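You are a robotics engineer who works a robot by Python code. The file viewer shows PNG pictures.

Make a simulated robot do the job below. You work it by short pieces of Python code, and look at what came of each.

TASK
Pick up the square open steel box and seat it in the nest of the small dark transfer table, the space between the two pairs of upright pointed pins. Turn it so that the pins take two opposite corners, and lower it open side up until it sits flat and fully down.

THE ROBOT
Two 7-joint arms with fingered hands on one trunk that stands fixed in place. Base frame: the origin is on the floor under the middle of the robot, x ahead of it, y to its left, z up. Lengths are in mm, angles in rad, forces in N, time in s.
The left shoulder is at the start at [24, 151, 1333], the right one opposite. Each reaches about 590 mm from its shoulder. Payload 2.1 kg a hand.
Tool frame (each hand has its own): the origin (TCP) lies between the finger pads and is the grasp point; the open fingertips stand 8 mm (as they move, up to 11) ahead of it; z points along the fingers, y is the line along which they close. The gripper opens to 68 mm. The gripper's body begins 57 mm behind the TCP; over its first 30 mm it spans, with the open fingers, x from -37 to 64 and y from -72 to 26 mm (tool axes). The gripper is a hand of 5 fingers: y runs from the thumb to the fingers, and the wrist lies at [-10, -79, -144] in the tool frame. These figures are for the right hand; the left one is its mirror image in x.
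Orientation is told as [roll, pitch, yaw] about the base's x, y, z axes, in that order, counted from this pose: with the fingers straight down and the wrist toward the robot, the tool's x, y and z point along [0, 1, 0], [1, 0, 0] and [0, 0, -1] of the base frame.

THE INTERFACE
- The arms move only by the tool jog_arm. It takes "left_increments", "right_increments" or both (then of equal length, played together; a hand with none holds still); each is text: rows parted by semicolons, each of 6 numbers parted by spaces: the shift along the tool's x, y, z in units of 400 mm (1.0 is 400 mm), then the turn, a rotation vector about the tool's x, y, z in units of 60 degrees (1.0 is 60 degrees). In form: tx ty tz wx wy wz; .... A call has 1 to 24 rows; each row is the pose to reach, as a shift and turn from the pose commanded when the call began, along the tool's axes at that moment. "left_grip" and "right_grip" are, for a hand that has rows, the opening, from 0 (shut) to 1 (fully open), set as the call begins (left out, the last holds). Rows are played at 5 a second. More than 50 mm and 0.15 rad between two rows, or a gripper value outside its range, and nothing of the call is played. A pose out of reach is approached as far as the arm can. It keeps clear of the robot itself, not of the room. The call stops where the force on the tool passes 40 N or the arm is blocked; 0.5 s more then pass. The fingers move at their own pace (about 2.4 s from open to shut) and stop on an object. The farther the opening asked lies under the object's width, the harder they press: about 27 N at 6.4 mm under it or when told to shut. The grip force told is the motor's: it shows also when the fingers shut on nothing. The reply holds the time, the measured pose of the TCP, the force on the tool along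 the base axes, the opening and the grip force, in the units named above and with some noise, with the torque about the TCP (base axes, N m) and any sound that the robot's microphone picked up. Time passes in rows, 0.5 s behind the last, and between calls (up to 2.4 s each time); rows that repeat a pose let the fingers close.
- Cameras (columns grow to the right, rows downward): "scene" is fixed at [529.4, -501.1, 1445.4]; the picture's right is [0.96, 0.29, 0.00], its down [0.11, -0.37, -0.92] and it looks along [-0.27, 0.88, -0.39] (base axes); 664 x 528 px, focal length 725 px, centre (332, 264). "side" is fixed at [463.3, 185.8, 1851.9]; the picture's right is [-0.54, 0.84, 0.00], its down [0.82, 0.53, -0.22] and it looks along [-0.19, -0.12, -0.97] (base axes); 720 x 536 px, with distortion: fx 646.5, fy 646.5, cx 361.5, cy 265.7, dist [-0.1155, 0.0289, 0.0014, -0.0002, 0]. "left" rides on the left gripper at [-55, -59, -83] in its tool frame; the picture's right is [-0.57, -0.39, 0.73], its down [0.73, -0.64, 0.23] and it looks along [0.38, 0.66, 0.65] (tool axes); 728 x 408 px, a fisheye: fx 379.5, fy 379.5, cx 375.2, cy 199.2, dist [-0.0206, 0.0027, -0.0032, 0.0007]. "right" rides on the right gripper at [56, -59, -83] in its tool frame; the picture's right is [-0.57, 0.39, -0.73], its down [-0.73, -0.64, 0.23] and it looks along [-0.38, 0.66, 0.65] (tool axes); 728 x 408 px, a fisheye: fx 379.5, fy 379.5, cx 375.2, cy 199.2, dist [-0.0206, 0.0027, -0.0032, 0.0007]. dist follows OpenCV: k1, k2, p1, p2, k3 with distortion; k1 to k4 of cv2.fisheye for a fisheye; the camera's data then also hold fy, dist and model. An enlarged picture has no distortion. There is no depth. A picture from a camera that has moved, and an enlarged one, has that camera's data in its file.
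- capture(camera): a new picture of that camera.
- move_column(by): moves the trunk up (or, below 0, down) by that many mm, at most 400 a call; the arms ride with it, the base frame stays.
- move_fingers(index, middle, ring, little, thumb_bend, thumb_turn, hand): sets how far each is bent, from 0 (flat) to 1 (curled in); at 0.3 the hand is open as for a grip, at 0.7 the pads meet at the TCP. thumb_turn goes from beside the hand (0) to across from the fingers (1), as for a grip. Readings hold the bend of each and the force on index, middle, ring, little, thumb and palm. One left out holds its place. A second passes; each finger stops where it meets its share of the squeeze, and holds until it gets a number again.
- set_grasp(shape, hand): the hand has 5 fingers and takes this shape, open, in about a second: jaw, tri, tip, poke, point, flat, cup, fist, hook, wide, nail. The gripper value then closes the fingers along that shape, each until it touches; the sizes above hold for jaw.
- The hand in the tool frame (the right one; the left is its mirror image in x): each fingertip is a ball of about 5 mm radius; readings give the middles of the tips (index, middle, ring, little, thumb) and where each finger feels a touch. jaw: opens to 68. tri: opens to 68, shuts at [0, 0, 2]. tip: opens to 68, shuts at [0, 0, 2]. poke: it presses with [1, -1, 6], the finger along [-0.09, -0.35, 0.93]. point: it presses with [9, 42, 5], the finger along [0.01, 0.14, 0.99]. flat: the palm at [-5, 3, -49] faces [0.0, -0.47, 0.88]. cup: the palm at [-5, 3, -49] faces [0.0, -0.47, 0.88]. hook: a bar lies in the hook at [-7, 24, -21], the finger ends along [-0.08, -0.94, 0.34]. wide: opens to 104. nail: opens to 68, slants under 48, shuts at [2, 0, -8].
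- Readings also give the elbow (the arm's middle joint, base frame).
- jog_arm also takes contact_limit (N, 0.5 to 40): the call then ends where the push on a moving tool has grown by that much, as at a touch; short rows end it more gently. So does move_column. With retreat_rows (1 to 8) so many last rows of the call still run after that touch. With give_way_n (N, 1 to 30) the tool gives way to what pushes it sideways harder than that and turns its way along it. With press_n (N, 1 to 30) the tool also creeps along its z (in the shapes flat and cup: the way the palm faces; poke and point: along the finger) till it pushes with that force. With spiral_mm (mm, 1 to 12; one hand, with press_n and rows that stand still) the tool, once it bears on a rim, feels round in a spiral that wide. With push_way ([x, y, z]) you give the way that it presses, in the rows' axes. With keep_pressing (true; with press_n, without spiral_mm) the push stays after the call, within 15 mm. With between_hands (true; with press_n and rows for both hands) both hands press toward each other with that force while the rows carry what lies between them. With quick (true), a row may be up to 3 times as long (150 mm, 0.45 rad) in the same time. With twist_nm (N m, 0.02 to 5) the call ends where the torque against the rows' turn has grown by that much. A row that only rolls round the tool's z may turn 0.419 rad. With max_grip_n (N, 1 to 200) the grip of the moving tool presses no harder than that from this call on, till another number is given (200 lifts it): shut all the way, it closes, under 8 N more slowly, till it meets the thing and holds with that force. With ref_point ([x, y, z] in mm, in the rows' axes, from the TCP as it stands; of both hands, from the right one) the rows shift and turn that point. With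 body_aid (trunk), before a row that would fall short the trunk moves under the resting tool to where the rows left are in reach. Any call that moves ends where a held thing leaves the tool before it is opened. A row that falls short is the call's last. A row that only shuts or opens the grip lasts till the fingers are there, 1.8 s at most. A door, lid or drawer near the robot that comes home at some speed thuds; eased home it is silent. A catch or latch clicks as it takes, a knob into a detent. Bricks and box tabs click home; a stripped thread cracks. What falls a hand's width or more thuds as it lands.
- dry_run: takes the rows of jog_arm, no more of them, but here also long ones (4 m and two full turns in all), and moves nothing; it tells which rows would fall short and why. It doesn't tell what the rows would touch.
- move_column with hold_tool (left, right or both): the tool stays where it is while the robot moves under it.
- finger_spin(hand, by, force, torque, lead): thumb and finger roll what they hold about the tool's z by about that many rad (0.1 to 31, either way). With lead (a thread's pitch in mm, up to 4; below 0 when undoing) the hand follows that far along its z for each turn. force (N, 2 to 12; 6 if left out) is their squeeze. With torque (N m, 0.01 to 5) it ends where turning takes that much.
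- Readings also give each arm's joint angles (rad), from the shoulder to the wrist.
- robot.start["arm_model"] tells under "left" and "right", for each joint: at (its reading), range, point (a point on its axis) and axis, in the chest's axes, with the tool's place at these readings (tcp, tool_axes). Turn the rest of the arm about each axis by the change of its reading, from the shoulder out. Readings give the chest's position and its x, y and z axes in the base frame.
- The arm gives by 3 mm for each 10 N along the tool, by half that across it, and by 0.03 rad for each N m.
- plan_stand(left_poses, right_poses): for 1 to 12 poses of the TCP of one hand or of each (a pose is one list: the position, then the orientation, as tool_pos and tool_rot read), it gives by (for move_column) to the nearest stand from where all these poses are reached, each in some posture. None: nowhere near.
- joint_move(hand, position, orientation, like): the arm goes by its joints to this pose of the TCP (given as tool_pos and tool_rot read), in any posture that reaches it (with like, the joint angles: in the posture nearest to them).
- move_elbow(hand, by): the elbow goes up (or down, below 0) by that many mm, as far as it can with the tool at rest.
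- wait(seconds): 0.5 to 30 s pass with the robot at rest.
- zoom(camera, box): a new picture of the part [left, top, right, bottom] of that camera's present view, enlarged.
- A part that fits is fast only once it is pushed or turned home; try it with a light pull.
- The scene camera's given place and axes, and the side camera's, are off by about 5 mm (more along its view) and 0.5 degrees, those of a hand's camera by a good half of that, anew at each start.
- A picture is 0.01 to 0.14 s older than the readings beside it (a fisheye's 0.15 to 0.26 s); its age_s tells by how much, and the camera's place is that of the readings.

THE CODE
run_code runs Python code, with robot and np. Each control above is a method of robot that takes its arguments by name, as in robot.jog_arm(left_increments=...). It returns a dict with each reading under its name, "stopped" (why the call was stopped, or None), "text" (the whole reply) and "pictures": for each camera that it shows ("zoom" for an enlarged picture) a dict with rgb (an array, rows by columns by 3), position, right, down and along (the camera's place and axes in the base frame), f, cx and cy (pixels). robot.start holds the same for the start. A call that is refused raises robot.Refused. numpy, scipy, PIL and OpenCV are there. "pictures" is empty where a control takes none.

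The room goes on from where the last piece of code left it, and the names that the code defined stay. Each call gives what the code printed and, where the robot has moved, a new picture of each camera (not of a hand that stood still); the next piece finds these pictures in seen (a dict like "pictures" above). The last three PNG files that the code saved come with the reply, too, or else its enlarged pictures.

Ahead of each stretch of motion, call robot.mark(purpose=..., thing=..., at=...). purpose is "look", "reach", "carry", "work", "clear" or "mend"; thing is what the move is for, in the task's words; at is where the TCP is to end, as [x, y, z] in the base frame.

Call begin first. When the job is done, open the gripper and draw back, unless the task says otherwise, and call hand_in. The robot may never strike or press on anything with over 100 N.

Request:
begin()

```text
The code runs in /workdir/runs/start0.
t: 0.0
left_tool_pos: [292.7, 259.1, 1233.9]
left_tool_rot: [-0.001, 0.001, 0.001]
left_contact_force: [-0.1, -0.1, -0.3]
left_moment: [-0.01, 0.04, 0.01]
left_opening: 67.7
left_grasp_force: 0.1
left_shape: jaw
left_bend: [0.3, 0.3, 0.3, 0.3, 0.3, 0.97]
left_finger forces: [0.0, 0.0, 0.0, 0.0, 0.0, 0.0]
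left_fingertips: [[-4.3, 38.4, 1.8], [7.3, 38.7, 2.0], [18.1, 38.8, -0.2], [27.8, 37.6, -11.4], [0.0, -39.9, 0.3]]
left_joint angles: [0.201, 1.297, 0.22, 2.279, 1.215, -1.539, 0.621]
left_elbow: [58.3, 363.4, 1282.9]
right_tool_pos: [356.2, -1.8, 1245.2]
right_tool_rot: [0.0, 0.002, 0.001]
right_contact_force: [0.3, 0.2, 0.3]
right_moment: [-0.01, 0.01, 0.01]
right_opening: 67.7
right_grasp_force: 0.1
right_shape: jaw
right_bend: [0.3, 0.3, 0.3, 0.3, 0.3, 0.97]
right_finger forces: [0.0, 0.1, 0.1, 0.1, 0.1, 0.1]
right_fingertips: [[4.3, 38.1, 1.8], [-7.2, 39.1, 3.0], [-18.4, 38.6, 0.9], [-27.8, 37.6, -11.8], [-0.2, -38.7, 0.9]]
right_joint angles: [1.606, 0.374, -1.33, 1.878, -2.135, 1.721, -1.754]
right_elbow: [236.2, -206.2, 1343.3]
trunk travel left (down, up): [-572.0, 332.0]
chest position: [8.4, 2.1, 1332.5]
chest axes: [[0.9998, 0.0004, -0.0217], [-0.0004, 1.0, -0.0015], [0.0217, 0.0015, 0.9998]]
at 0 s; pictures: scene, right, left, side
```

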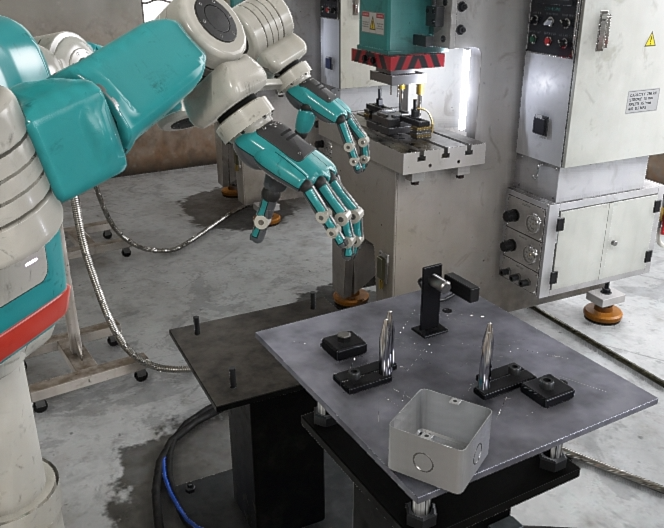

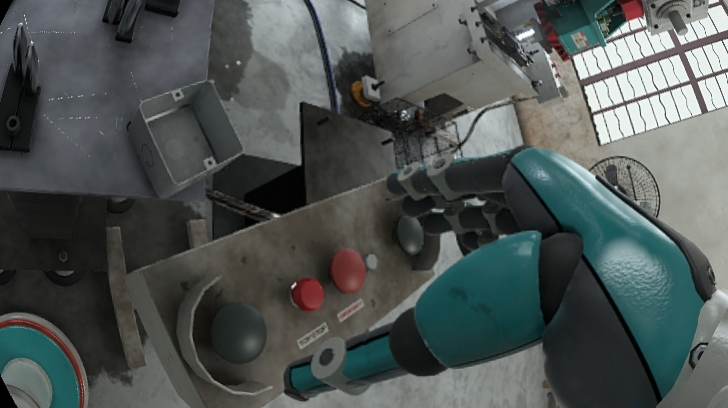

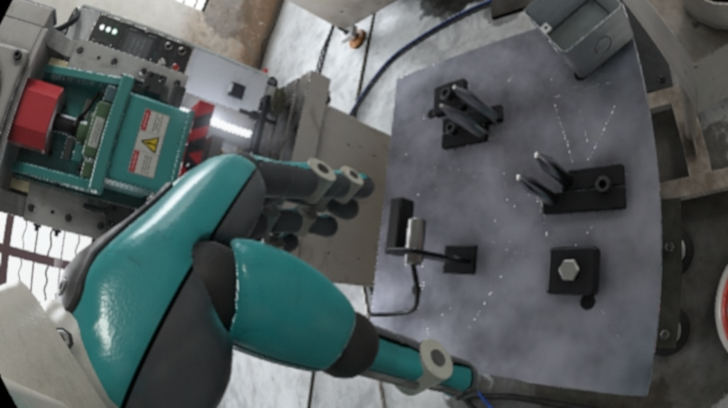

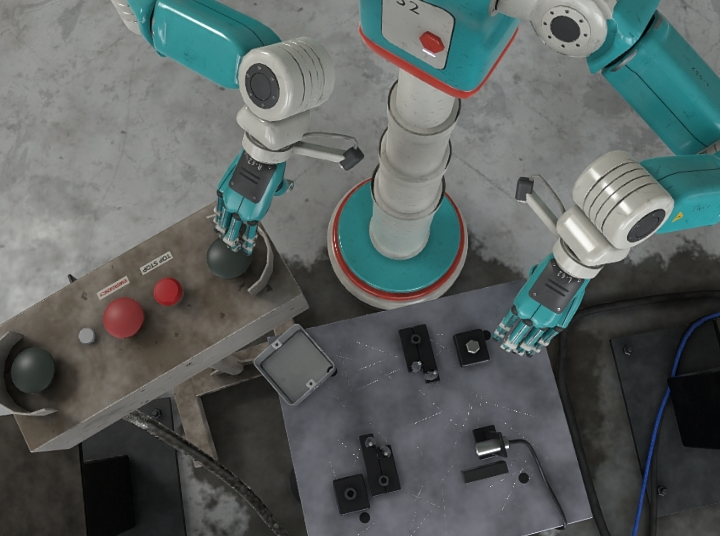

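```python
import numpy as np, cv2
from PIL import Image
print(robot.start.keys())
for k,v in robot.start['pictures'].items():
    print(k,{a:(b if a!='rgb' else b.shape) for a,b in v.items()})
print(robot.start['arm_model'])
Z={}
def zoom(name,cam,box):
    r=robot.zoom(camera=cam,box=box)
    p=r['pictures']['zoom']
    Z[name]=p
    Image.fromarray(p['rgb']).save(name+'.png')
    print(name,{a:(b if a!='rgb' else b.shape) for a,b in p.items()})
    return p
zoom('sc_box','scene',[370,370,510,510])
zoom('sd_box','side',[240,310,350,420])
zoom('sc_pins','scene',[320,280,580,420])
```

```text
dict_keys(['stopped', 'text', 't', 'left_tool_pos', 'left_tool_rot', 'left_contact_force', 'left_moment', 'left_opening', 'left_grasp_force', 'left_shape', 'left_bend', 'left_finger forces', 'left_fingertips', 'left_joint angles', 'left_elbow', 'right_tool_pos', 'right_tool_rot', 'right_contact_force', 'right_moment', 'right_opening', 'right_grasp_force', 'right_shape', 'right_bend', 'right_finger forces', 'right_fingertips', 'right_joint angles', 'right_elbow', 'trunk travel left (down, up)', 'chest position', 'chest axes', 'pictures', 'arm_model'])
scene {'position': array([ 529.4, -501.1, 1445.4]), 'right': array([0.9572, 0.2894, 0.    ]), 'down': array([ 0.1117, -0.3695, -0.9225]), 'along': array([-0.267 ,  0.883 , -0.3861]), 'f': 725.3, 'cx': 332.0, 'cy': 264.0, 'age_s': 0.098, 'rgb': (528, 664, 3)}
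right {'position': array([ 297.1,   53.8, 1328.7]), 'right': array([ 0.3887, -0.5651,  0.7277]), 'down': array([-0.6405, -0.7335, -0.2275]), 'along': array([ 0.6623, -0.3778, -0.6471]), 'f': 379.5, 'cx': 375.2, 'cy': 199.2, 'fy': 379.5, 'dist': array([-0.0206,  0.0027, -0.0032,  0.0007]), 'model': 'fisheye', 'age_s': 0.247, 'rgb': (408, 728, 3)}
left {'position': array([ 234.2,  202.3, 1317.9]), 'right': array([-0.3884, -0.5665, -0.7267]), 'down': array([-0.6401,  0.7331, -0.2294]), 'along': array([ 0.6627,  0.3761, -0.6475]), 'f': 379.5, 'cx': 375.2, 'cy': 199.2, 'fy': 379.5, 'dist': array([-0.0206,  0.0027, -0.0032,  0.0007]), 'model': 'fisheye', 'age_s': 0.233, 'rgb': (408, 728, 3)}
side {'position': array([ 463.3,  185.8, 1851.9]), 'right': array([-0.5408,  0.8412,  0.    ]), 'down': array([ 0.8198,  0.527 , -0.2241]), 'along': array([-0.1885, -0.1212, -0.9746]), 'f': 646.5, 'cx': 361.5, 'cy': 265.7, 'fy': 646.5, 'dist': array([-0.1155,  0.0289,  0.0014, -0.0002,  0.    ]), 'model': 'radial', 'age_s': 0.081, 'rgb': (536, 720, 3)}
{'left': {'at': [0.20019, 1.29713, 0.21991, 2.27975, 1.21492, -1.53868, 0.62151], 'range': [[-1.15192, 2.96706], [-0.40143, 2.56563], [-2.56563, 2.56563], [0.03491, 2.51327], [-2.86234, 2.86234], [-2.00713, 2.00713], [-3.00197, 3.00197]], 'point': [[15.3, 89.7, 0.3], [15.3, 148.9, 0.4], [18.9, 212.0, -16.8], [50.4, 360.7, -46.9], [109.0, 342.6, -14.5], [199.1, 262.7, 51.0], [233.3, 262.9, 7.9]], 'axis': [[0.0, -1.0, -0.0015], [0.9793, -0.0003, 0.2023], [-0.0547, -0.9632, 0.2633], [0.4037, -0.2625, -0.8764], [-0.6576, 0.5827, -0.4775], [-0.4555, -0.8124, -0.3641], [-0.6209, -0.0032, 0.7839]], 'slides': [False, False, False, False, False, False, False], 'tcp': [281.8, 253.4, -90.9], 'tool_axes': [[-0.0012, 1.0, 0.0032], [0.9997, 0.0011, 0.0241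], [0.0241, 0.0032, -0.9997]]}, 'right': {'at': [1.60605, 0.3735, -1.32977, 1.87867, -2.13419, 1.72089, -1.75336], 'range': [[-1.15192, 2.96706], [-0.40143, 2.56563], [-2.56563, 2.56563], [0.03491, 2.51327], [-2.86234, 2.86234], [-2.00713, 2.00713], [-3.00197, 3.00197]], 'point': [[15.3, -93.7, 0.1], [15.3, -152.8, 0.0], [76.3, -176.8, 2.3], [227.3, -209.6, 14.2], [255.4, -148.8, 31.9], [261.8, -15.6, 63.5], [295.9, -15.4, 20.4]], 'axis': [[0.0, -1.0, -0.0015], [0.0387, 0.0015, -0.9992], [0.9303, -0.3649, 0.0355], [-0.1246, -0.2236, 0.9667], [0.0466, 0.9719, 0.2308], [-0.7714, 0.1819, -0.6099], [0.6206, 0.0026, -0.7841]], 'slides': [False, False, False, False, False, False, False], 'tcp': [344.4, -5.2, -78.4], 'tool_axes': [[-0.0014, 1.0, 0.0022], [0.9997, 0.0014, 0.0237], [0.0237, 0.0023, -0.9997]]}}
sc_box {'position': array([ 529.4, -501.1, 1445.4]), 'right': array([0.9572, 0.2894, 0.    ]), 'down': array([ 0.1117, -0.3695, -0.9225]), 'along': array([-0.267 ,  0.883 , -0.3861]), 'f': 2735.5, 'cx': -75.3, 'cy': -399.8, 'age_s': 0.098, 'rgb': (528, 664, 3)}
sd_box {'position': array([ 463.3,  185.8, 1851.9]), 'right': array([-0.5408,  0.8412,  0.    ]), 'down': array([ 0.8198,  0.527 , -0.2241]), 'along': array([-0.1885, -0.1212, -0.9746]), 'f': 3133.5, 'cx': 685.2, 'cy': -215.1, 'age_s': 0.081, 'rgb': (540, 720, 3)}
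sc_pins {'position': array([ 529.4, -501.1, 1445.4]), 'right': array([0.9572, 0.2894, 0.    ]), 'down': array([ 0.1117, -0.3695, -0.9225]), 'along': array([-0.267 ,  0.883 , -0.3861]), 'f': 1852.4, 'cx': 30.6, 'cy': 44.4, 'age_s': 0.098, 'rgb': (528, 664, 3)}
at 0 s; pictures: sc_box.png, sd_box.png, sc_pins.png
```

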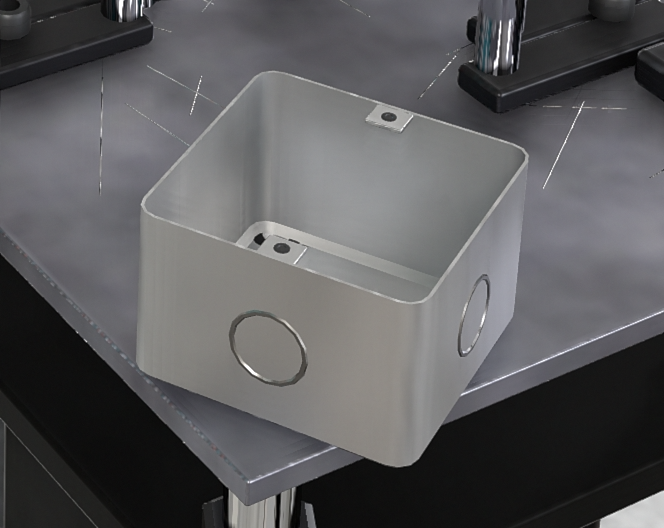

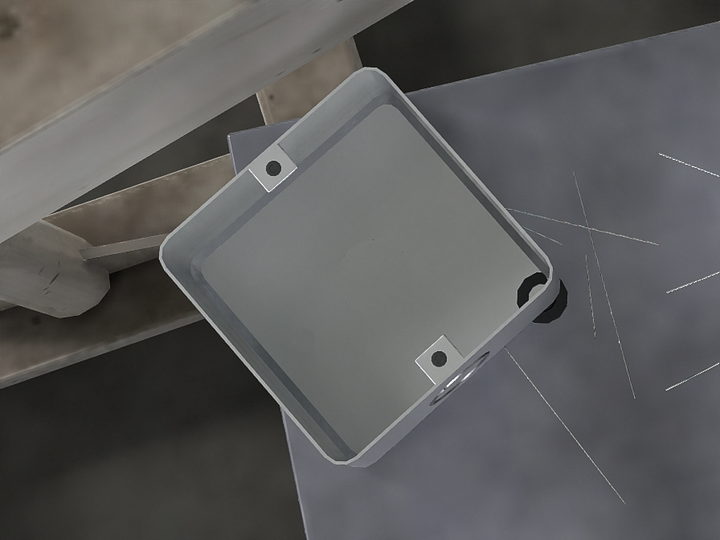

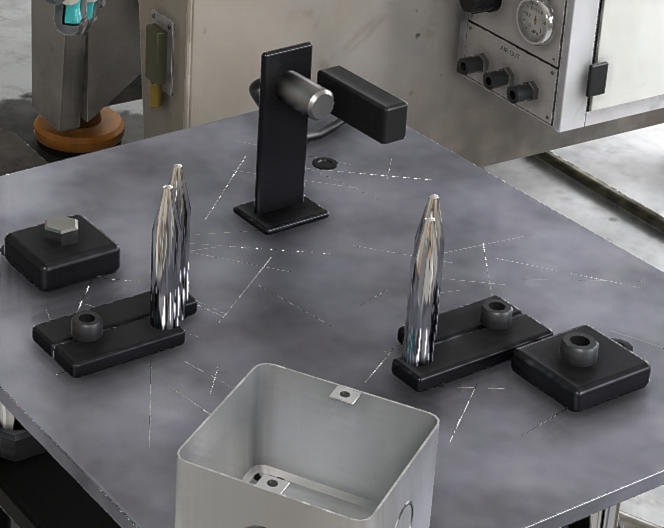

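```python
zoom('sd_pinA','side',[385,315,465,395])
zoom('sd_pinB','side',[340,425,420,505])
zoom('sd_all','side',[270,290,590,530])
```

```text
sd_pinA {'position': array([ 463.3,  185.8, 1851.9]), 'right': array([-0.5408,  0.8412,  0.    ]), 'down': array([ 0.8198,  0.527 , -0.2241]), 'along': array([-0.1885, -0.1212, -0.9746]), 'f': 4319.4, 'cx': -66.8, 'cy': -329.5, 'age_s': 0.081, 'rgb': (540, 720, 3)}
sd_pinB {'position': array([ 463.3,  185.8, 1851.9]), 'right': array([-0.5408,  0.8412,  0.    ]), 'down': array([ 0.8198,  0.527 , -0.2241]), 'along': array([-0.1885, -0.1212, -0.9746]), 'f': 4221.2, 'cx': 236.9, 'cy': -1046.6, 'age_s': 0.081, 'rgb': (540, 720, 3)}
sd_all {'position': array([ 463.3,  185.8, 1851.9]), 'right': array([-0.5408,  0.8412,  0.    ]), 'down': array([ 0.8198,  0.527 , -0.2241]), 'along': array([-0.1885, -0.1212, -0.9746]), 'f': 1405.1, 'cx': 204.7, 'cy': -53.1, 'age_s': 0.081, 'rgb': (540, 720, 3)}
at 0 s; pictures: sd_pinA.png, sd_pinB.png, sd_all.png
```

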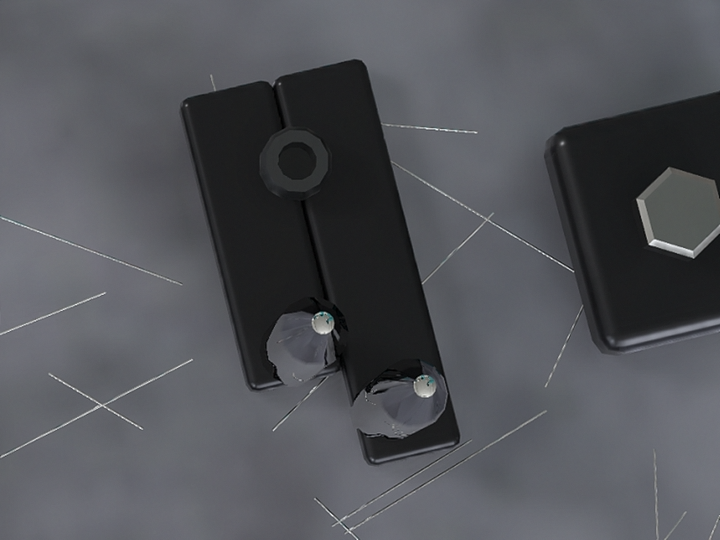

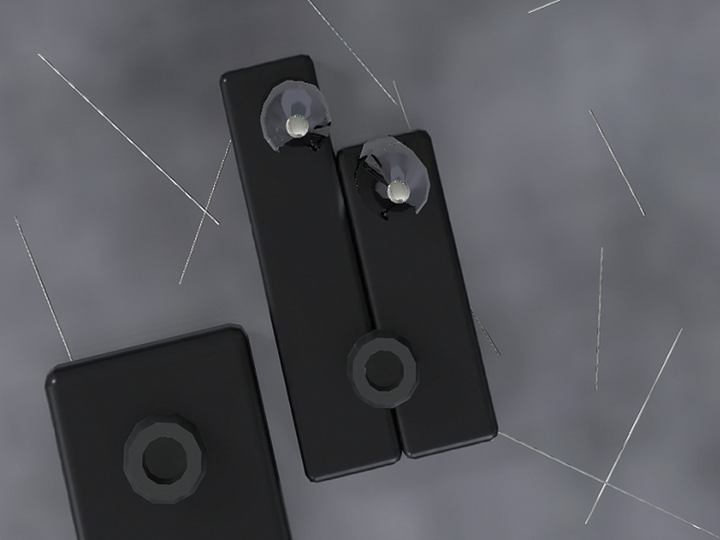

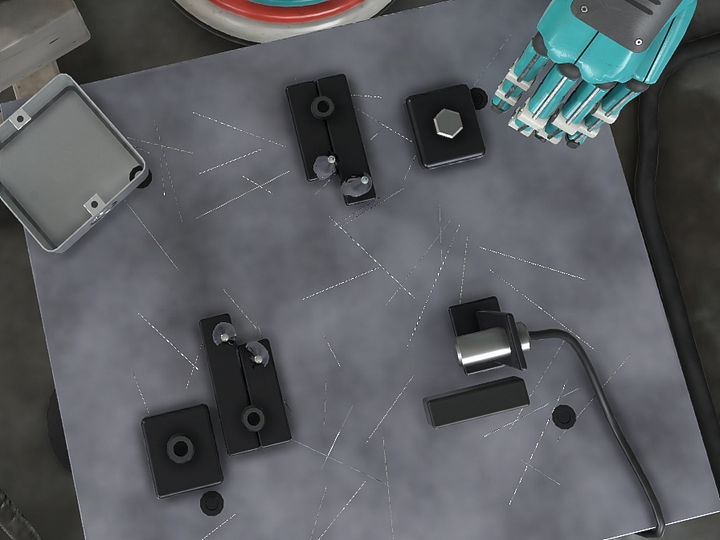

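```python
zoom('l_pins','left',[420,60,640,230])
zoom('l_box','left',[510,0,660,100])
zoom('r_box','right',[110,65,270,210])
```

```text
l_pins {'position': array([ 234.2,  202.3, 1317.9]), 'right': array([-0.3884, -0.5665, -0.7267]), 'down': array([-0.6401,  0.7331, -0.2294]), 'along': array([ 0.6627,  0.3761, -0.6475]), 'f': 922.1, 'cx': -109.7, 'cy': 538.4, 'age_s': 0.233, 'rgb': (728, 728, 3)}
l_box {'position': array([ 234.2,  202.3, 1317.9]), 'right': array([-0.3884, -0.5665, -0.7267]), 'down': array([-0.6401,  0.7331, -0.2294]), 'along': array([ 0.6627,  0.3761, -0.6475]), 'f': 1009.0, 'cx': -385.5, 'cy': 895.1, 'age_s': 0.233, 'rgb': (728, 728, 3)}
r_box {'position': array([ 297.1,   53.8, 1328.7]), 'right': array([ 0.3887, -0.5651,  0.7277]), 'down': array([-0.6405, -0.7335, -0.2275]), 'along': array([ 0.6623, -0.3778, -0.6471]), 'f': 1172.3, 'cx': 1062.0, 'cy': 612.2, 'age_s': 0.247, 'rgb': (728, 728, 3)}
at 0 s; pictures: l_pins.png, l_box.png, r_box.png
```

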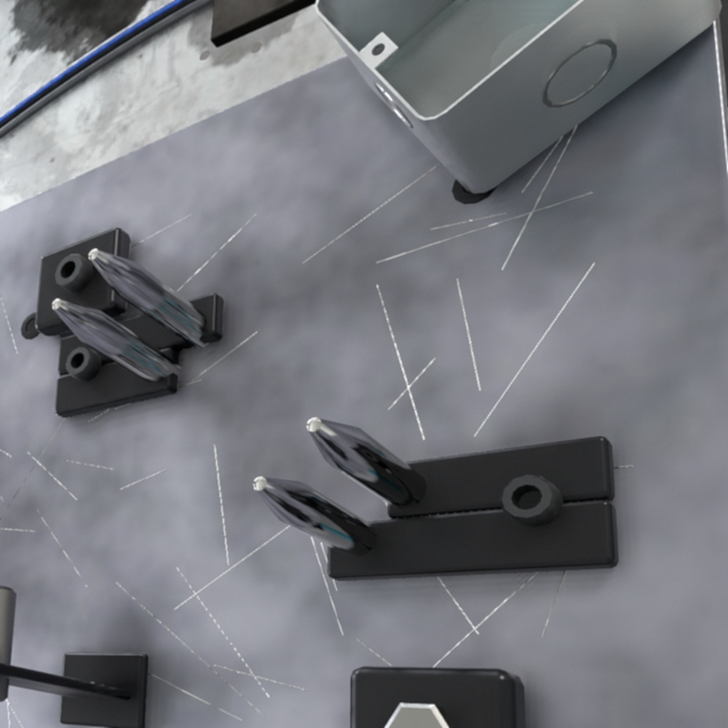

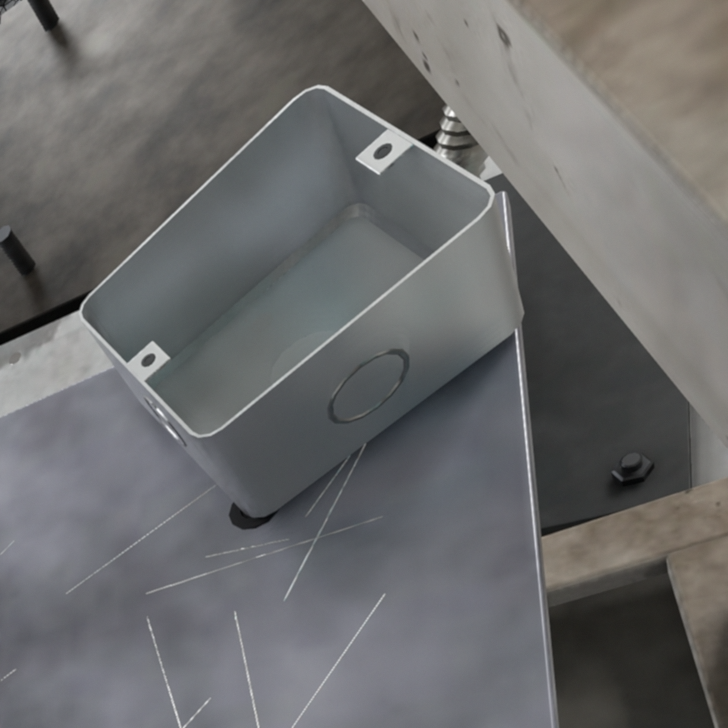

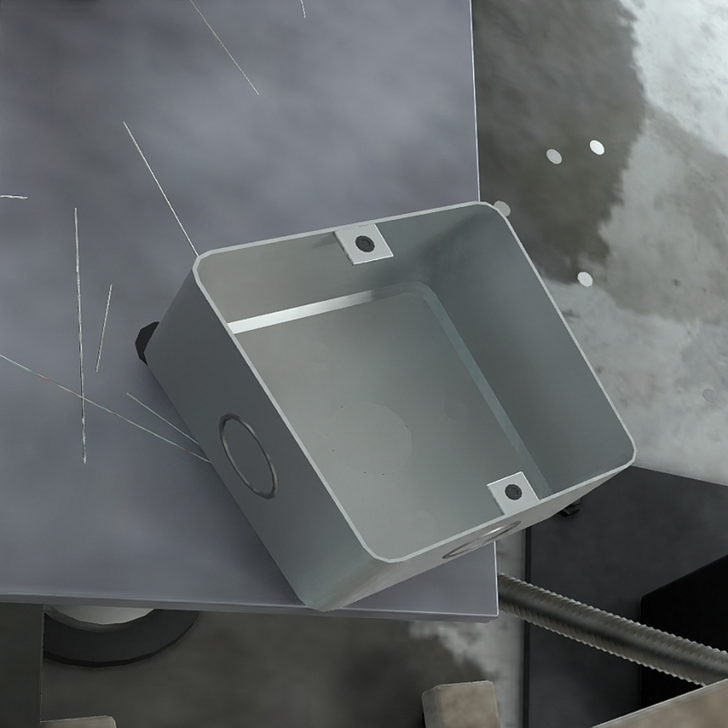

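```python
def ray(p,u,v):
    d=np.array(p['right'])*(u-p['cx'])/p['f']+np.array(p['down'])*(v-p['cy'])/p['f']+np.array(p['along'])
    return np.array(p['position'],float),d/np.linalg.norm(d)
def proj(p,X):
    d=np.asarray(X,float)-p['position']
    z=d@p['along']
    return np.stack([p['cx']+p['f']*(d@p['right'])/z,p['cy']+p['f']*(d@p['down'])/z],-1)
def tri(obs,ZZ=None):
    ZZ=ZZ or Z
    A=np.zeros((3,3));b=np.zeros(3)
    for n,u,v in obs:
        o,d=ray(ZZ[n],u,v);M=np.eye(3)-np.outer(d,d);A+=M;b+=M@o
    X=np.linalg.solve(A,b)
    res=[]
    for n,u,v in obs:
        o,d=ray(ZZ[n],u,v);res.append(round(float(np.linalg.norm(np.cross(X-o,d))),1))
    return X,res
def onz(p,u,v,z):
    o,d=ray(p,u,v);return o+d*(z-o[2])/d[2]
F={'tabN':[('sc_box',282,248),('sd_box',273,168),('l_box',383,151),('r_box',514,492)],
'tabF':[('sc_box',389,117),('sd_box',439,359),('l_box',149,360),('r_box',365,244)],
'A1':[('sd_pinA',322,322),('l_pins',313,425),('sc_pins',167,188)],
'A2':[('sd_pinA',425,385),('l_pins',259,483),('sc_pins',178,167)],
'B1':[('sd_pinB',297,125),('l_pins',94,255)],
'B2':[('sd_pinB',398,191),('l_pins',56,304),('sc_pins',435,197)],
'tcorner':[('sc_box',246,481),('sd_box',228,134),('r_box',497,614)],
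}
for k,o in F.items(): print(k,*tri(o))
zoom('sc_pinA','scene',[350,300,420,390])
zoom('sc_pinB','scene',[455,315,525,405])
zoom('r_pins','right',[0,0,190,170])
```

```text
tabN [ 452.68649453   46.91149351 1048.91278879] [1.2, 5.6, 0.2, 4.9]
tabF [ 469.64657578  109.90042338 1048.81603703] [0.8, 5.1, 0.1, 4.7]
A1 [ 376.82877983  210.31488451 1074.54219887] [2.0, 1.7, 0.8]
A2 [ 376.68046249  231.50133478 1074.59778677] [2.2, 1.8, 0.8]
B1 [ 486.7115301   212.07413491 1077.22244057] [1.4, 1.4]
B2 [ 488.59597269  233.28520949 1075.05219008] [2.4, 1.4, 1.7]
tcorner [450.86572752  22.78916671 998.18942116] [1.2, 5.7, 5.0]
sc_pinA {'position': array([ 529.4, -501.1, 1445.4]), 'right': array([0.9572, 0.2894, 0.    ]), 'down': array([ 0.1117, -0.3695, -0.9225]), 'along': array([-0.267 ,  0.883 , -0.3861]), 'f': 4255.3, 'cx': 21.1, 'cy': -211.2, 'age_s': 0.098, 'rgb': (528, 664, 3)}
sc_pinB {'position': array([ 529.4, -501.1, 1445.4]), 'right': array([0.9572, 0.2894, 0.    ]), 'down': array([ 0.1117, -0.3695, -0.9225]), 'along': array([-0.267 ,  0.883 , -0.3861]), 'f': 4255.3, 'cx': -594.9, 'cy': -299.2, 'age_s': 0.098, 'rgb': (528, 664, 3)}
r_pins {'position': array([ 297.1,   53.8, 1328.7]), 'right': array([ 0.3887, -0.5651,  0.7277]), 'down': array([-0.6405, -0.7335, -0.2275]), 'along': array([ 0.6623, -0.3778, -0.6471]), 'f': 353.4, 'cx': 757.7, 'cy': 757.7, 'age_s': 0.247, 'rgb': (728, 728, 3)}
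at 0 s; pictures: sc_pinA.png, sc_pinB.png, r_pins.png
```

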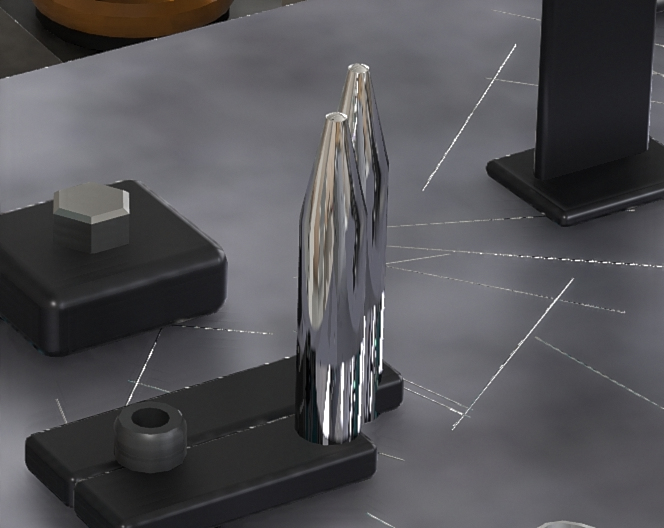

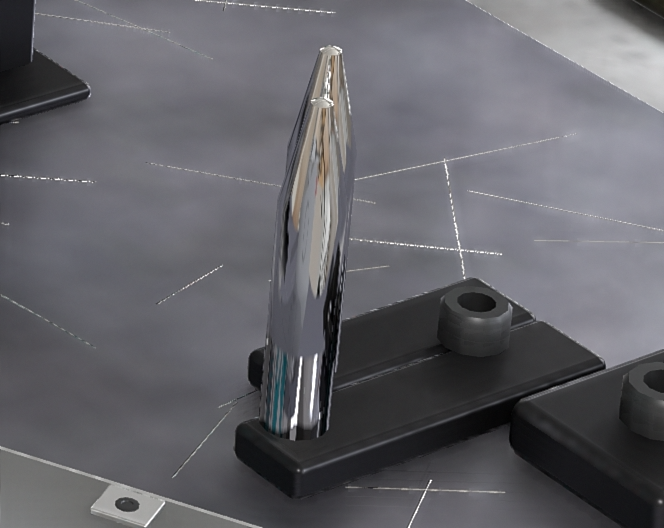

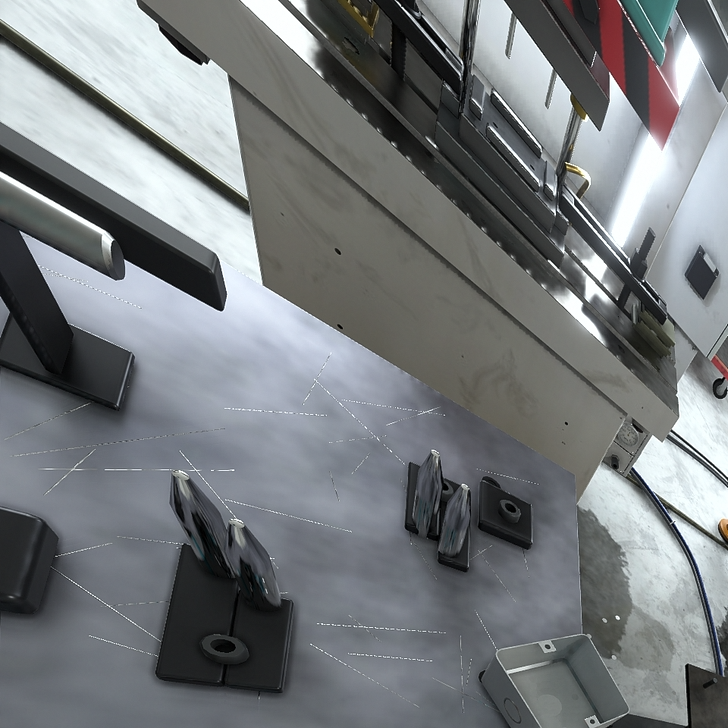

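```python
from scipy.optimize import least_squares
from scipy.spatial.transform import Rotation as Rot
F={'tabN':[('sc_box',282,248),('sd_box',273,168),('l_box',383,151),('r_box',514,492)],
'tabF':[('sc_box',389,117),('sd_box',439,359),('l_box',149,360),('r_box',365,244)],
'A1':[('sd_pinA',322,322),('l_pins',313,425),('sc_pinA',336,118),('r_pins',237,523)],
'A2':[('sd_pinA',425,385),('l_pins',259,483),('sc_pinA',358,69),('r_pins',180,474)],
'B1':[('sd_pinB',297,125),('l_pins',94,255),('sc_pinB',322,103),('r_pins',466,486)],
'B2':[('sd_pinB',398,191),('l_pins',56,304),('sc_pinB',331,51),('r_pins',435,453)],
'tcorner':[('sc_box',246,481),('sd_box',228,134),('r_box',497,614)],
'boltA':[('sd_pinA',296,160),('l_pins',527,497),('sc_pinA',150,417),('r_pins',224,645)],
'boltB':[('sd_pinB',384,370),('l_pins',77,362),('sc_pinB',477,302)],
'boltC':[('sd_pinB',165,460),('l_pins',69,270),('sc_pins',581,341),('r_pins',510,508)],
'scr1':[('sc_box',198,95),('sd_box',588,227),('l_box',325,532),('r_box',81,397)],
}
camof=lambda n:{'sc':'scene','sd':'side','l':'left','r':'right'}[n.split('_')[0]]
cams=['scene','side','left','right']
def corr(p,c):
    # c: 6-vector in camera axes: translation, rotation
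    Rm=np.stack([p['right'],p['down'],p['along']],1)
    U,_,Vt=np.linalg.svd(Rm);Rm=U@Vt
    R2=Rm@Rot.from_rotvec(c[3:]).as_matrix()
    q=dict(p);q['position']=np.array(p['position'])+Rm@c[:3]
    q['right'],q['down'],q['along']=R2[:,0],R2[:,1],R2[:,2]
    return q
sig={'scene':[3,3,5,.005,.005,.005],'side':[3,3,5,.005,.005,.005],'left':[1.8,1.8,2.5,.003,.003,.003],'right':[1.8,1.8,2.5,.003,.003,.003]}
keys=list(F)
def resid(x):
    C={c:x[6*i:6*i+6] for i,c in enumerate(cams)}
    P=x[24:].reshape(-1,3)
    r=[C[c]/np.array(sig[c]) for c in cams]
    cache={}
    for k,X in zip(keys,P):
        for n,u,v in F[k]:
            if n not in cache: cache[n]=corr(Z[n],C[camof(n)])
            r.append((proj(cache[n],X)-[u,v])/1.5)
    d=dict(zip(keys,P))
    r.append([(d['tabN'][2]-d['tabF'][2])/.3]+[(d[k][2]-d['A1'][2])/.2 for k in('A2','B1','B2')]+[(d['boltA'][2]-d['boltB'][2])/.3])
    return np.concatenate(r)
x0=np.concatenate([np.zeros(24)]+[tri(F[k])[0] for k in keys])
s=least_squares(resid,x0)
np.set_printoptions(precision=3,suppress=True,linewidth=150)
C={c:s.x[6*i:6*i+6] for i,c in enumerate(cams)}
PT=dict(zip(keys,s.x[24:].reshape(-1,3)))
print(s.cost,C)
cov=np.linalg.inv(s.jac.T@s.jac);sd=np.sqrt(np.diag(cov))[24:].reshape(-1,3)
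for k,e in zip(keys,sd): print(k,PT[k],e)
print(np.round(s.fun[24:]*1.5,1))
ZC={n:corr(Z[n],C[camof(n)]) for n in Z}
```

```text
950.4642736606789 {'scene': array([-1.917,  0.409,  0.77 ,  0.004, -0.001,  0.001]), 'side': array([-5.177, -0.601, -6.656,  0.005, -0.001, -0.003]), 'left': array([ 1.014, -2.072, -1.534,  0.001, -0.001, -0.01 ]), 'right': array([-3.324, -2.348, -2.735, -0.003,  0.   ,  0.004])}
tabN [ 451.242   45.695 1053.215] [1.642 1.399 2.21 ]
tabF [ 467.72   108.365 1053.357] [1.709 1.373 2.22 ]
A1 [ 375.802  205.759 1079.808] [1.491 1.467 2.187]
A2 [ 375.34   226.895 1079.891] [1.5   1.526 2.196]
B1 [ 487.125  207.783 1079.743] [1.798 1.494 2.183]
B2 [ 486.781  228.905 1079.798] [1.807 1.55  2.189]
tcorner [ 448.999   21.655 1001.377] [1.67  1.479 2.47 ]
boltA [ 345.262  186.653 1020.226] [1.473 1.475 2.5  ]
boltB [ 517.386  247.739 1020.213] [1.974 1.673 2.504]
boltC [ 552.949  221.545 1024.07 ] [2.107 1.606 2.519]
scr1 [ 410.931  118.979 1030.938] [1.564 1.376 2.371]
[  3.1  -7.   -0.9   5.2   6.2   5.2   3.5   5.    1.8  -5.   -0.2   3.8   2.9   4.1   1.4   5.4  -0.8   0.4   2.9   2.9   3.5  -3.4  -1.2   5.8
  -1.6   0.1   1.6   4.1   3.6  -2.5  -2.1   6.2  -0.7   1.1   0.7  -0.3  -0.4  -1.7  -1.8   3.   -0.4   0.6   0.8   0.4  -0.   -1.   -0.9   1.8
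   1.7  -2.6   0.8   5.   -0.1   8.   -2.6   0.6   2.8   5.5   3.9  -3.1  -0.4   6.6  -0.9   1.5   0.2  -0.1  -1.8  -0.2  -1.1   1.1   0.1   0.4
  -2.7  -0.5  -0.9   0.4 -18.2  33.3  11.5 -21.8 -17.5 -22.1  -1.9 -25.7  -0.7   0.6  -0.5  -0.1   0.1]
at 0 s; pictures: none, as the robot has not moved
```

```python
F['scr1']=[('sd_box',588,227),('l_box',325,532),('r_box',81,397)]
def runba():
    global keys,s,C,PT,ZC
    keys=list(F)
    x0=np.concatenate([np.zeros(24)]+[tri(F[k])[0] for k in keys])
    s=least_squares(resid,x0)
    C={c:s.x[6*i:6*i+6] for i,c in enumerate(cams)}
    PT=dict(zip(keys,s.x[24:].reshape(-1,3)))
    print(s.cost,C)
    cov=np.linalg.inv(s.jac.T@s.jac);sd=np.sqrt(np.diag(cov))[24:].reshape(-1,3)
    for k,e in zip(keys,sd): print(k,PT[k],e)
    print(np.round(s.fun[24:]*1.5,1))
    ZC={n:corr(Z[n],C[camof(n)]) for n in Z}
runba()
```

```text
19.097393683346226 {'scene': array([ 0.291, -0.235,  4.407,  0.001,  0.001,  0.005]), 'side': array([-2.279,  0.902, -8.056,  0.004, -0.005, -0.002]), 'left': array([ 0.956, -1.369, -1.126,  0.003, -0.004,  0.001]), 'right': array([-1.855, -0.369, -1.392,  0.001, -0.001, -0.001])}
tabN [ 452.82    45.166 1050.684] [1.648 1.402 2.223]
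tabF [ 469.595  108.027 1050.676] [1.717 1.375 2.234]
A1 [ 377.906  206.811 1076.977] [1.498 1.472 2.201]
A2 [ 377.455  228.084 1077.009] [1.507 1.532 2.21 ]
B1 [ 489.621  208.602 1076.967] [1.809 1.499 2.197]
B2 [ 489.322  229.828 1076.984] [1.819 1.555 2.203]
tcorner [ 450.8     20.826 1000.9  ] [1.675 1.48  2.471]
boltA [ 347.171  187.686 1017.488] [1.478 1.48  2.514]
boltB [ 520.045  248.59  1017.46 ] [1.987 1.679 2.518]
boltC [ 555.937  222.25  1020.908] [2.123 1.612 2.535]
scr1 [ 417.544  117.199 1002.255] [1.627 1.405 2.662]
[-0.1  0.1 -0.4  1.2  1.1 -0.8 -1.1 -0.9 -0.2  0.2 -0.4  0.   0.4 -0.3 -0.4 -0.7  0.3  0.6  1.2 -0.5  0.1 -0.6  0.  -0.2 -0.3  0.4  0.9  0.9  0.2
 -0.3  0.2  0.2 -0.1  0.2 -0.5 -0.7 -0.2  0.  -1.1  0.5  0.1 -0.2  0.3  0.1  0.2  0.1  0.3 -0.5  0.2 -0.3 -0.1  0.5 -0.2  0.9  0.3  0.2  0.5 -0.6
  0.2  0.3 -0.5 -0.2  0.6  0.   0.1 -1.4 -0.   0.1 -0.1  0.  -0.6 -0.1 -0.9  0.8  0.2 -1.  -0.3 -3.6 -3.5  2.7  1.6  1.   0.   0.2 -0.1  0.1  0.1]
at 0 s; pictures: none, as the robot has not moved
```

```python
def ortho(p,z,cx,cy,half,res=0.15,yaw=0):
    n=int(2*half/res)
    a=(np.arange(n)-n/2+.5)*res
    U,V=np.meshgrid(a,-a)   # image right=+u, up=+v
    c,s_=np.cos(yaw),np.sin(yaw)
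    X=np.stack([cx+c*U-s_*V,cy+s_*U+c*V,np.full_like(U,z)],-1)
    uv=proj(p,X).astype(np.float32)
    return cv2.remap(p['rgb'],uv[...,0],uv[...,1],cv2.INTER_CUBIC)
def grid(im,half,res,step=10):
    im=im.copy();n=im.shape[0]
    for t in np.arange(-int(half/step)*step,half,step):
        i=int(round(t/res+n/2-.5))
        if 0<=i<n:
            im[i,::4]=(255,255,0);im[::4,i]=(255,255,0)
    return im
bc=(PT['tabN']+PT['tabF'])/2
d=PT['tabF']-PT['tabN'];byaw=np.arctan2(d[1],d[0])-np.pi/2
print(bc,np.degrees(byaw),np.linalg.norm(d))
ims=[grid(ortho(ZC[n],1050.7,bc[0],bc[1],50,0.2,byaw),50,.2) for n in('sc_box','sd_box','l_box','r_box')]
Image.fromarray(np.vstack([np.hstack(ims[:2]),np.hstack(ims[2:])])).save('o.png')
nc=np.mean([PT[k] for k in('A1','A2','B1','B2')],0)
d=PT['B1']+PT['B2']-PT['A1']-PT['A2'];nyaw=np.arctan2(d[1],d[0])
print(nc,np.degrees(nyaw))
Image.fromarray(grid(ortho(ZC['sd_all'],1009,nc[0],nc[1],130,0.3,nyaw-np.pi/4),130,.3)).save('o2.png')
```

```text
[ 461.208   76.597 1050.68 ] -14.941750754639953 65.061007996363
[ 433.576  218.331 1076.985] 0.9057040509841786
at 0 s; pictures: o.png, o2.png
```

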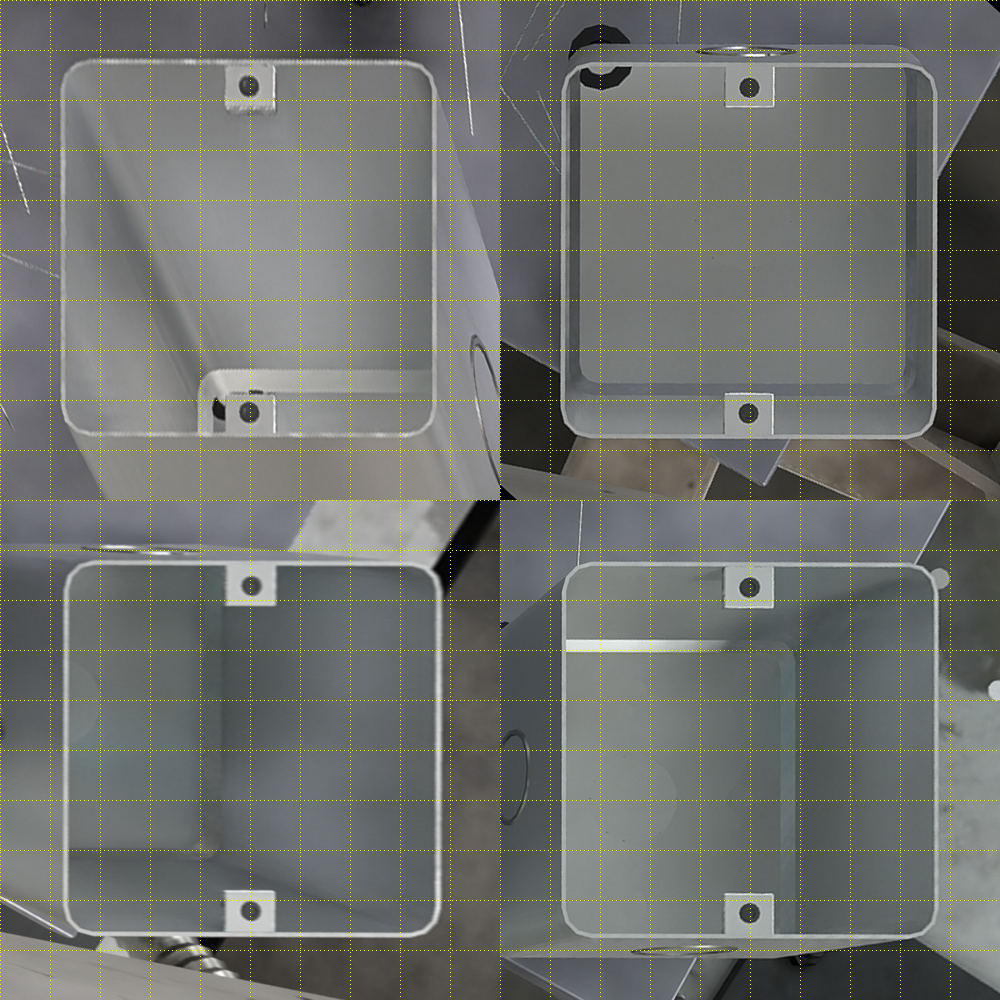

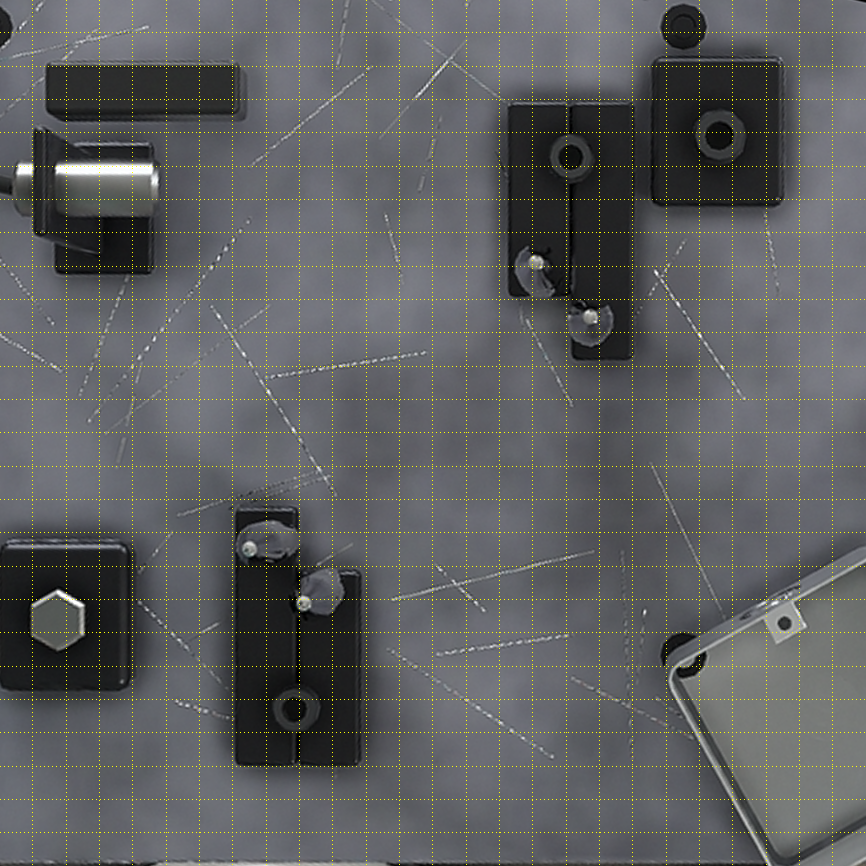

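```python
zoom('sc_rhand','scene',[225,120,385,270])
zoom('sc_lhand','scene',[280,75,385,180])
zoom('sd_lhand','side',[480,250,600,370])
d2r=np.pi/180
for yaw in(46,-44):
    print(yaw,robot.plan_stand(left_poses=[[461,72,1035,0,0,-15*d2r],[461,72,1130,0,0,-15*d2r],[434,218,1130,0,0,yaw*d2r],[434,218,1035,0,0,yaw*d2r]]))
```

```text
sc_rhand {'position': array([ 529.4, -501.1, 1445.4]), 'right': array([0.957, 0.289, 0.   ]), 'down': array([ 0.112, -0.369, -0.922]), 'along': array([-0.267,  0.883, -0.386]), 'f': 2553.2, 'cx': 427.0, 'cy': 506.9, 'age_s': 0.098, 'rgb': (528, 664, 3)}
sc_lhand {'position': array([ 529.4, -501.1, 1445.4]), 'right': array([0.957, 0.289, 0.   ]), 'down': array([ 0.112, -0.369, -0.922]), 'along': array([-0.267,  0.883, -0.386]), 'f': 3647.4, 'cx': 329.5, 'cy': 950.4, 'age_s': 0.098, 'rgb': (528, 664, 3)}
sd_lhand {'position': array([ 463.3,  185.8, 1851.9]), 'right': array([-0.541,  0.841,  0.   ]), 'down': array([ 0.82 ,  0.527, -0.224]), 'along': array([-0.189, -0.121, -0.975]), 'f': 2857.4, 'cx': -440.1, 'cy': 70.9, 'age_s': 0.081, 'rgb': (540, 720, 3)}
46 {'stopped': None, 'text': 'by: -100.0', 'by': -100.0, 'pictures': {}}
-44 {'stopped': None, 'text': 'by: -100.0', 'by': -100.0, 'pictures': {}}
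at 0 s; pictures: scene, side, sc_rhand.png, sc_lhand.png, sd_lhand.png
```

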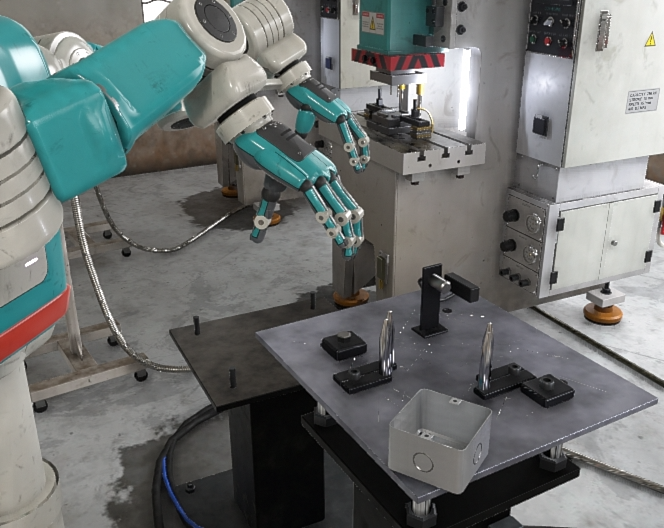

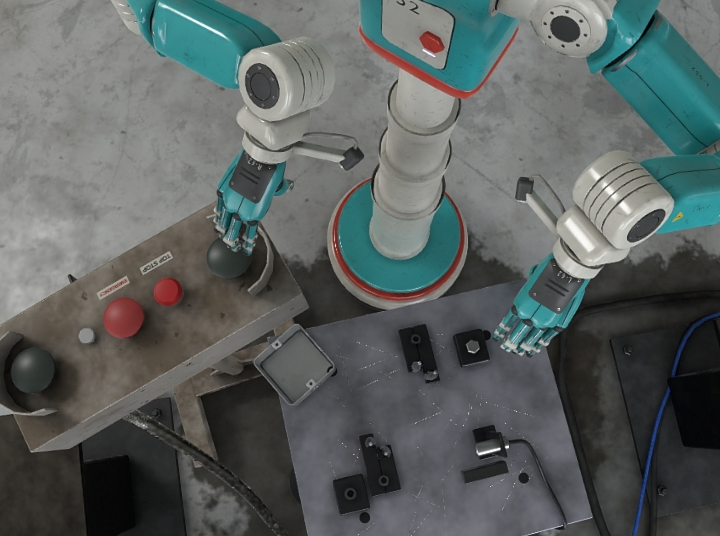

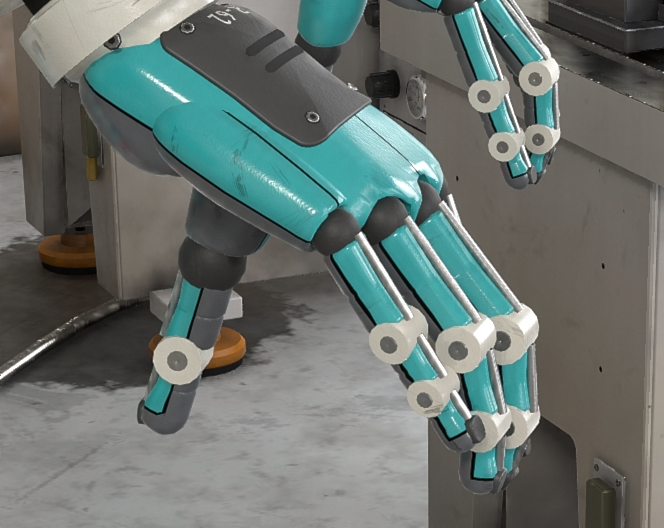

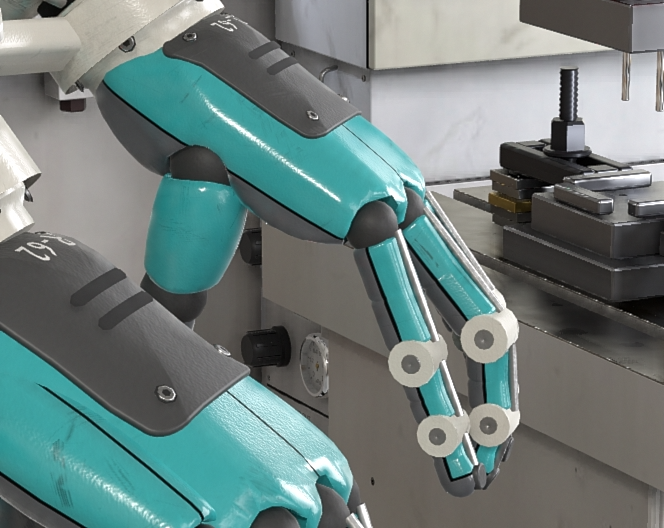

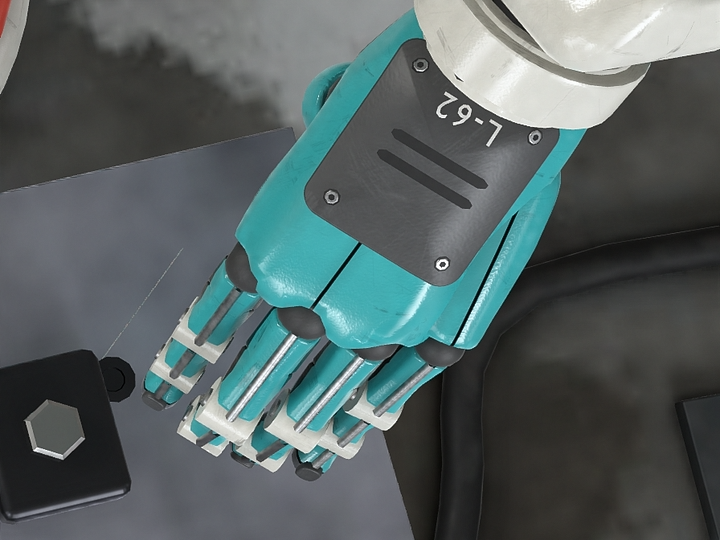

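```python
R0=np.array([[0,1,0],[1,0,0],[0,0,-1.]]).T
def Rtool(rpy): return Rot.from_euler('xyz',rpy).as_matrix()@R0
def rpy_of(Rm): return Rot.from_matrix(Rm@R0.T).as_euler('xyz')
def plane(p,O,eu,ev,half,res=.2):
    n=int(2*half/res);a=(np.arange(n)-n/2+.5)*res
    U,V=np.meshgrid(a,-a)
    X=np.array(O)+U[...,None]*np.array(eu)+V[...,None]*np.array(ev)
    uv=proj(p,X).astype(np.float32)
    return grid(cv2.remap(p['rgb'],uv[...,0],uv[...,1],cv2.INTER_CUBIC),half,res)
ZC={n:corr(Z[n],C[camof(n)]) for n in Z}
st=robot.start
a=plane(ZC['sc_rhand'],np.array(st['right_tool_pos'])+[0,0,50],[1,0,0],[0,0,1],70,.25)
b=plane(ZC['sc_lhand'],np.array(st['left_tool_pos'])+[0,-8,50],[1,0,0],[0,0,1],70,.25)
Image.fromarray(np.hstack([a,b])).save('o.png')
def rawray(p,u,v):
    K=np.array([[p['f'],0,p['cx']],[0,p.get('fy',p['f']),p['cy']],[0,0,1]])
    pt=np.array([[[u,v]]],float)
    if p.get('model')=='fisheye': x=cv2.fisheye.undistortPoints(pt,K,np.array(p['dist']))[0,0]
    elif p.get('model')=='radial': x=cv2.undistortPoints(pt,K,np.array(p['dist']))[0,0]
    else: x=[(u-p['cx'])/p['f'],(v-p['cy'])/p['f']]
    d=p['right']*x[0]+p['down']*x[1]+p['along']
    return np.array(p['position']),d/np.linalg.norm(d)
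def trirays(rs):
    A=np.zeros((3,3));b=np.zeros(3)
    for o,d in rs:
        M=np.eye(3)-np.outer(d,d);A+=M;b+=M@o
    X=np.linalg.solve(A,b);return X,[np.linalg.norm(np.cross(X-o,d)) for o,d in rs]
P0={c:corr(st['pictures'][c],C[c]) for c in cams}
print('green',trirays([rawray(P0['side'],228,258),rawray(P0['right'],240,332)]))
print('red',trirays([rawray(P0['side'],124,318),rawray(P0['right'],348,270)]))
print('desk corner',trirays([rawray(P0['side'],302,292),rawray(P0['right'],141,269)]))
def rows_from(p0,Rm0,poses):
    out=[]
    for p,Rm in poses:
        t=Rm0.T@(np.array(p)-p0)/400
        w=Rot.from_matrix(Rm0.T@Rm).as_rotvec()/(np.pi/3)
        out.append(' '.join('%.5f'%x for x in np.r_[t,w]))
    return '; '.join(out)
pL=np.array(st['left_tool_pos']);RL=Rtool(st['left_tool_rot'])
way=[([440,100,1130],-15),([461,72,1100],-15),([461,72,1035],-15),([461,72,1130],-15),([434,218,1130],46),([434,218,1035],46)]
print(robot.dry_run(left_increments=rows_from(pL,RL,[(p,Rtool([0,0,y*d2r])) for p,y in way]))['text'])
```

```text
green (array([387.807, -96.782, 972.823]), [np.float64(0.3275989157621418), np.float64(0.32759891576202516)])
red (array([ 538.735, -169.225,  976.324]), [np.float64(0.09272759574577653), np.float64(0.09272759574584878)])
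desk corner (array([369.147,  16.837, 954.186]), [np.float64(0.6195256356068458), np.float64(0.619525635606879)])
every row is in reach
left fingertips at the last pose, as now bent (base frame): [[461.0, 240.0, 1033.0], [454.0, 249.0, 1032.0], [446.0, 256.0, 1035.0], [438.0, 262.0, 1047.0], [405.0, 188.0, 1034.0]]
at 0 s; pictures: scene, side, o.png
```

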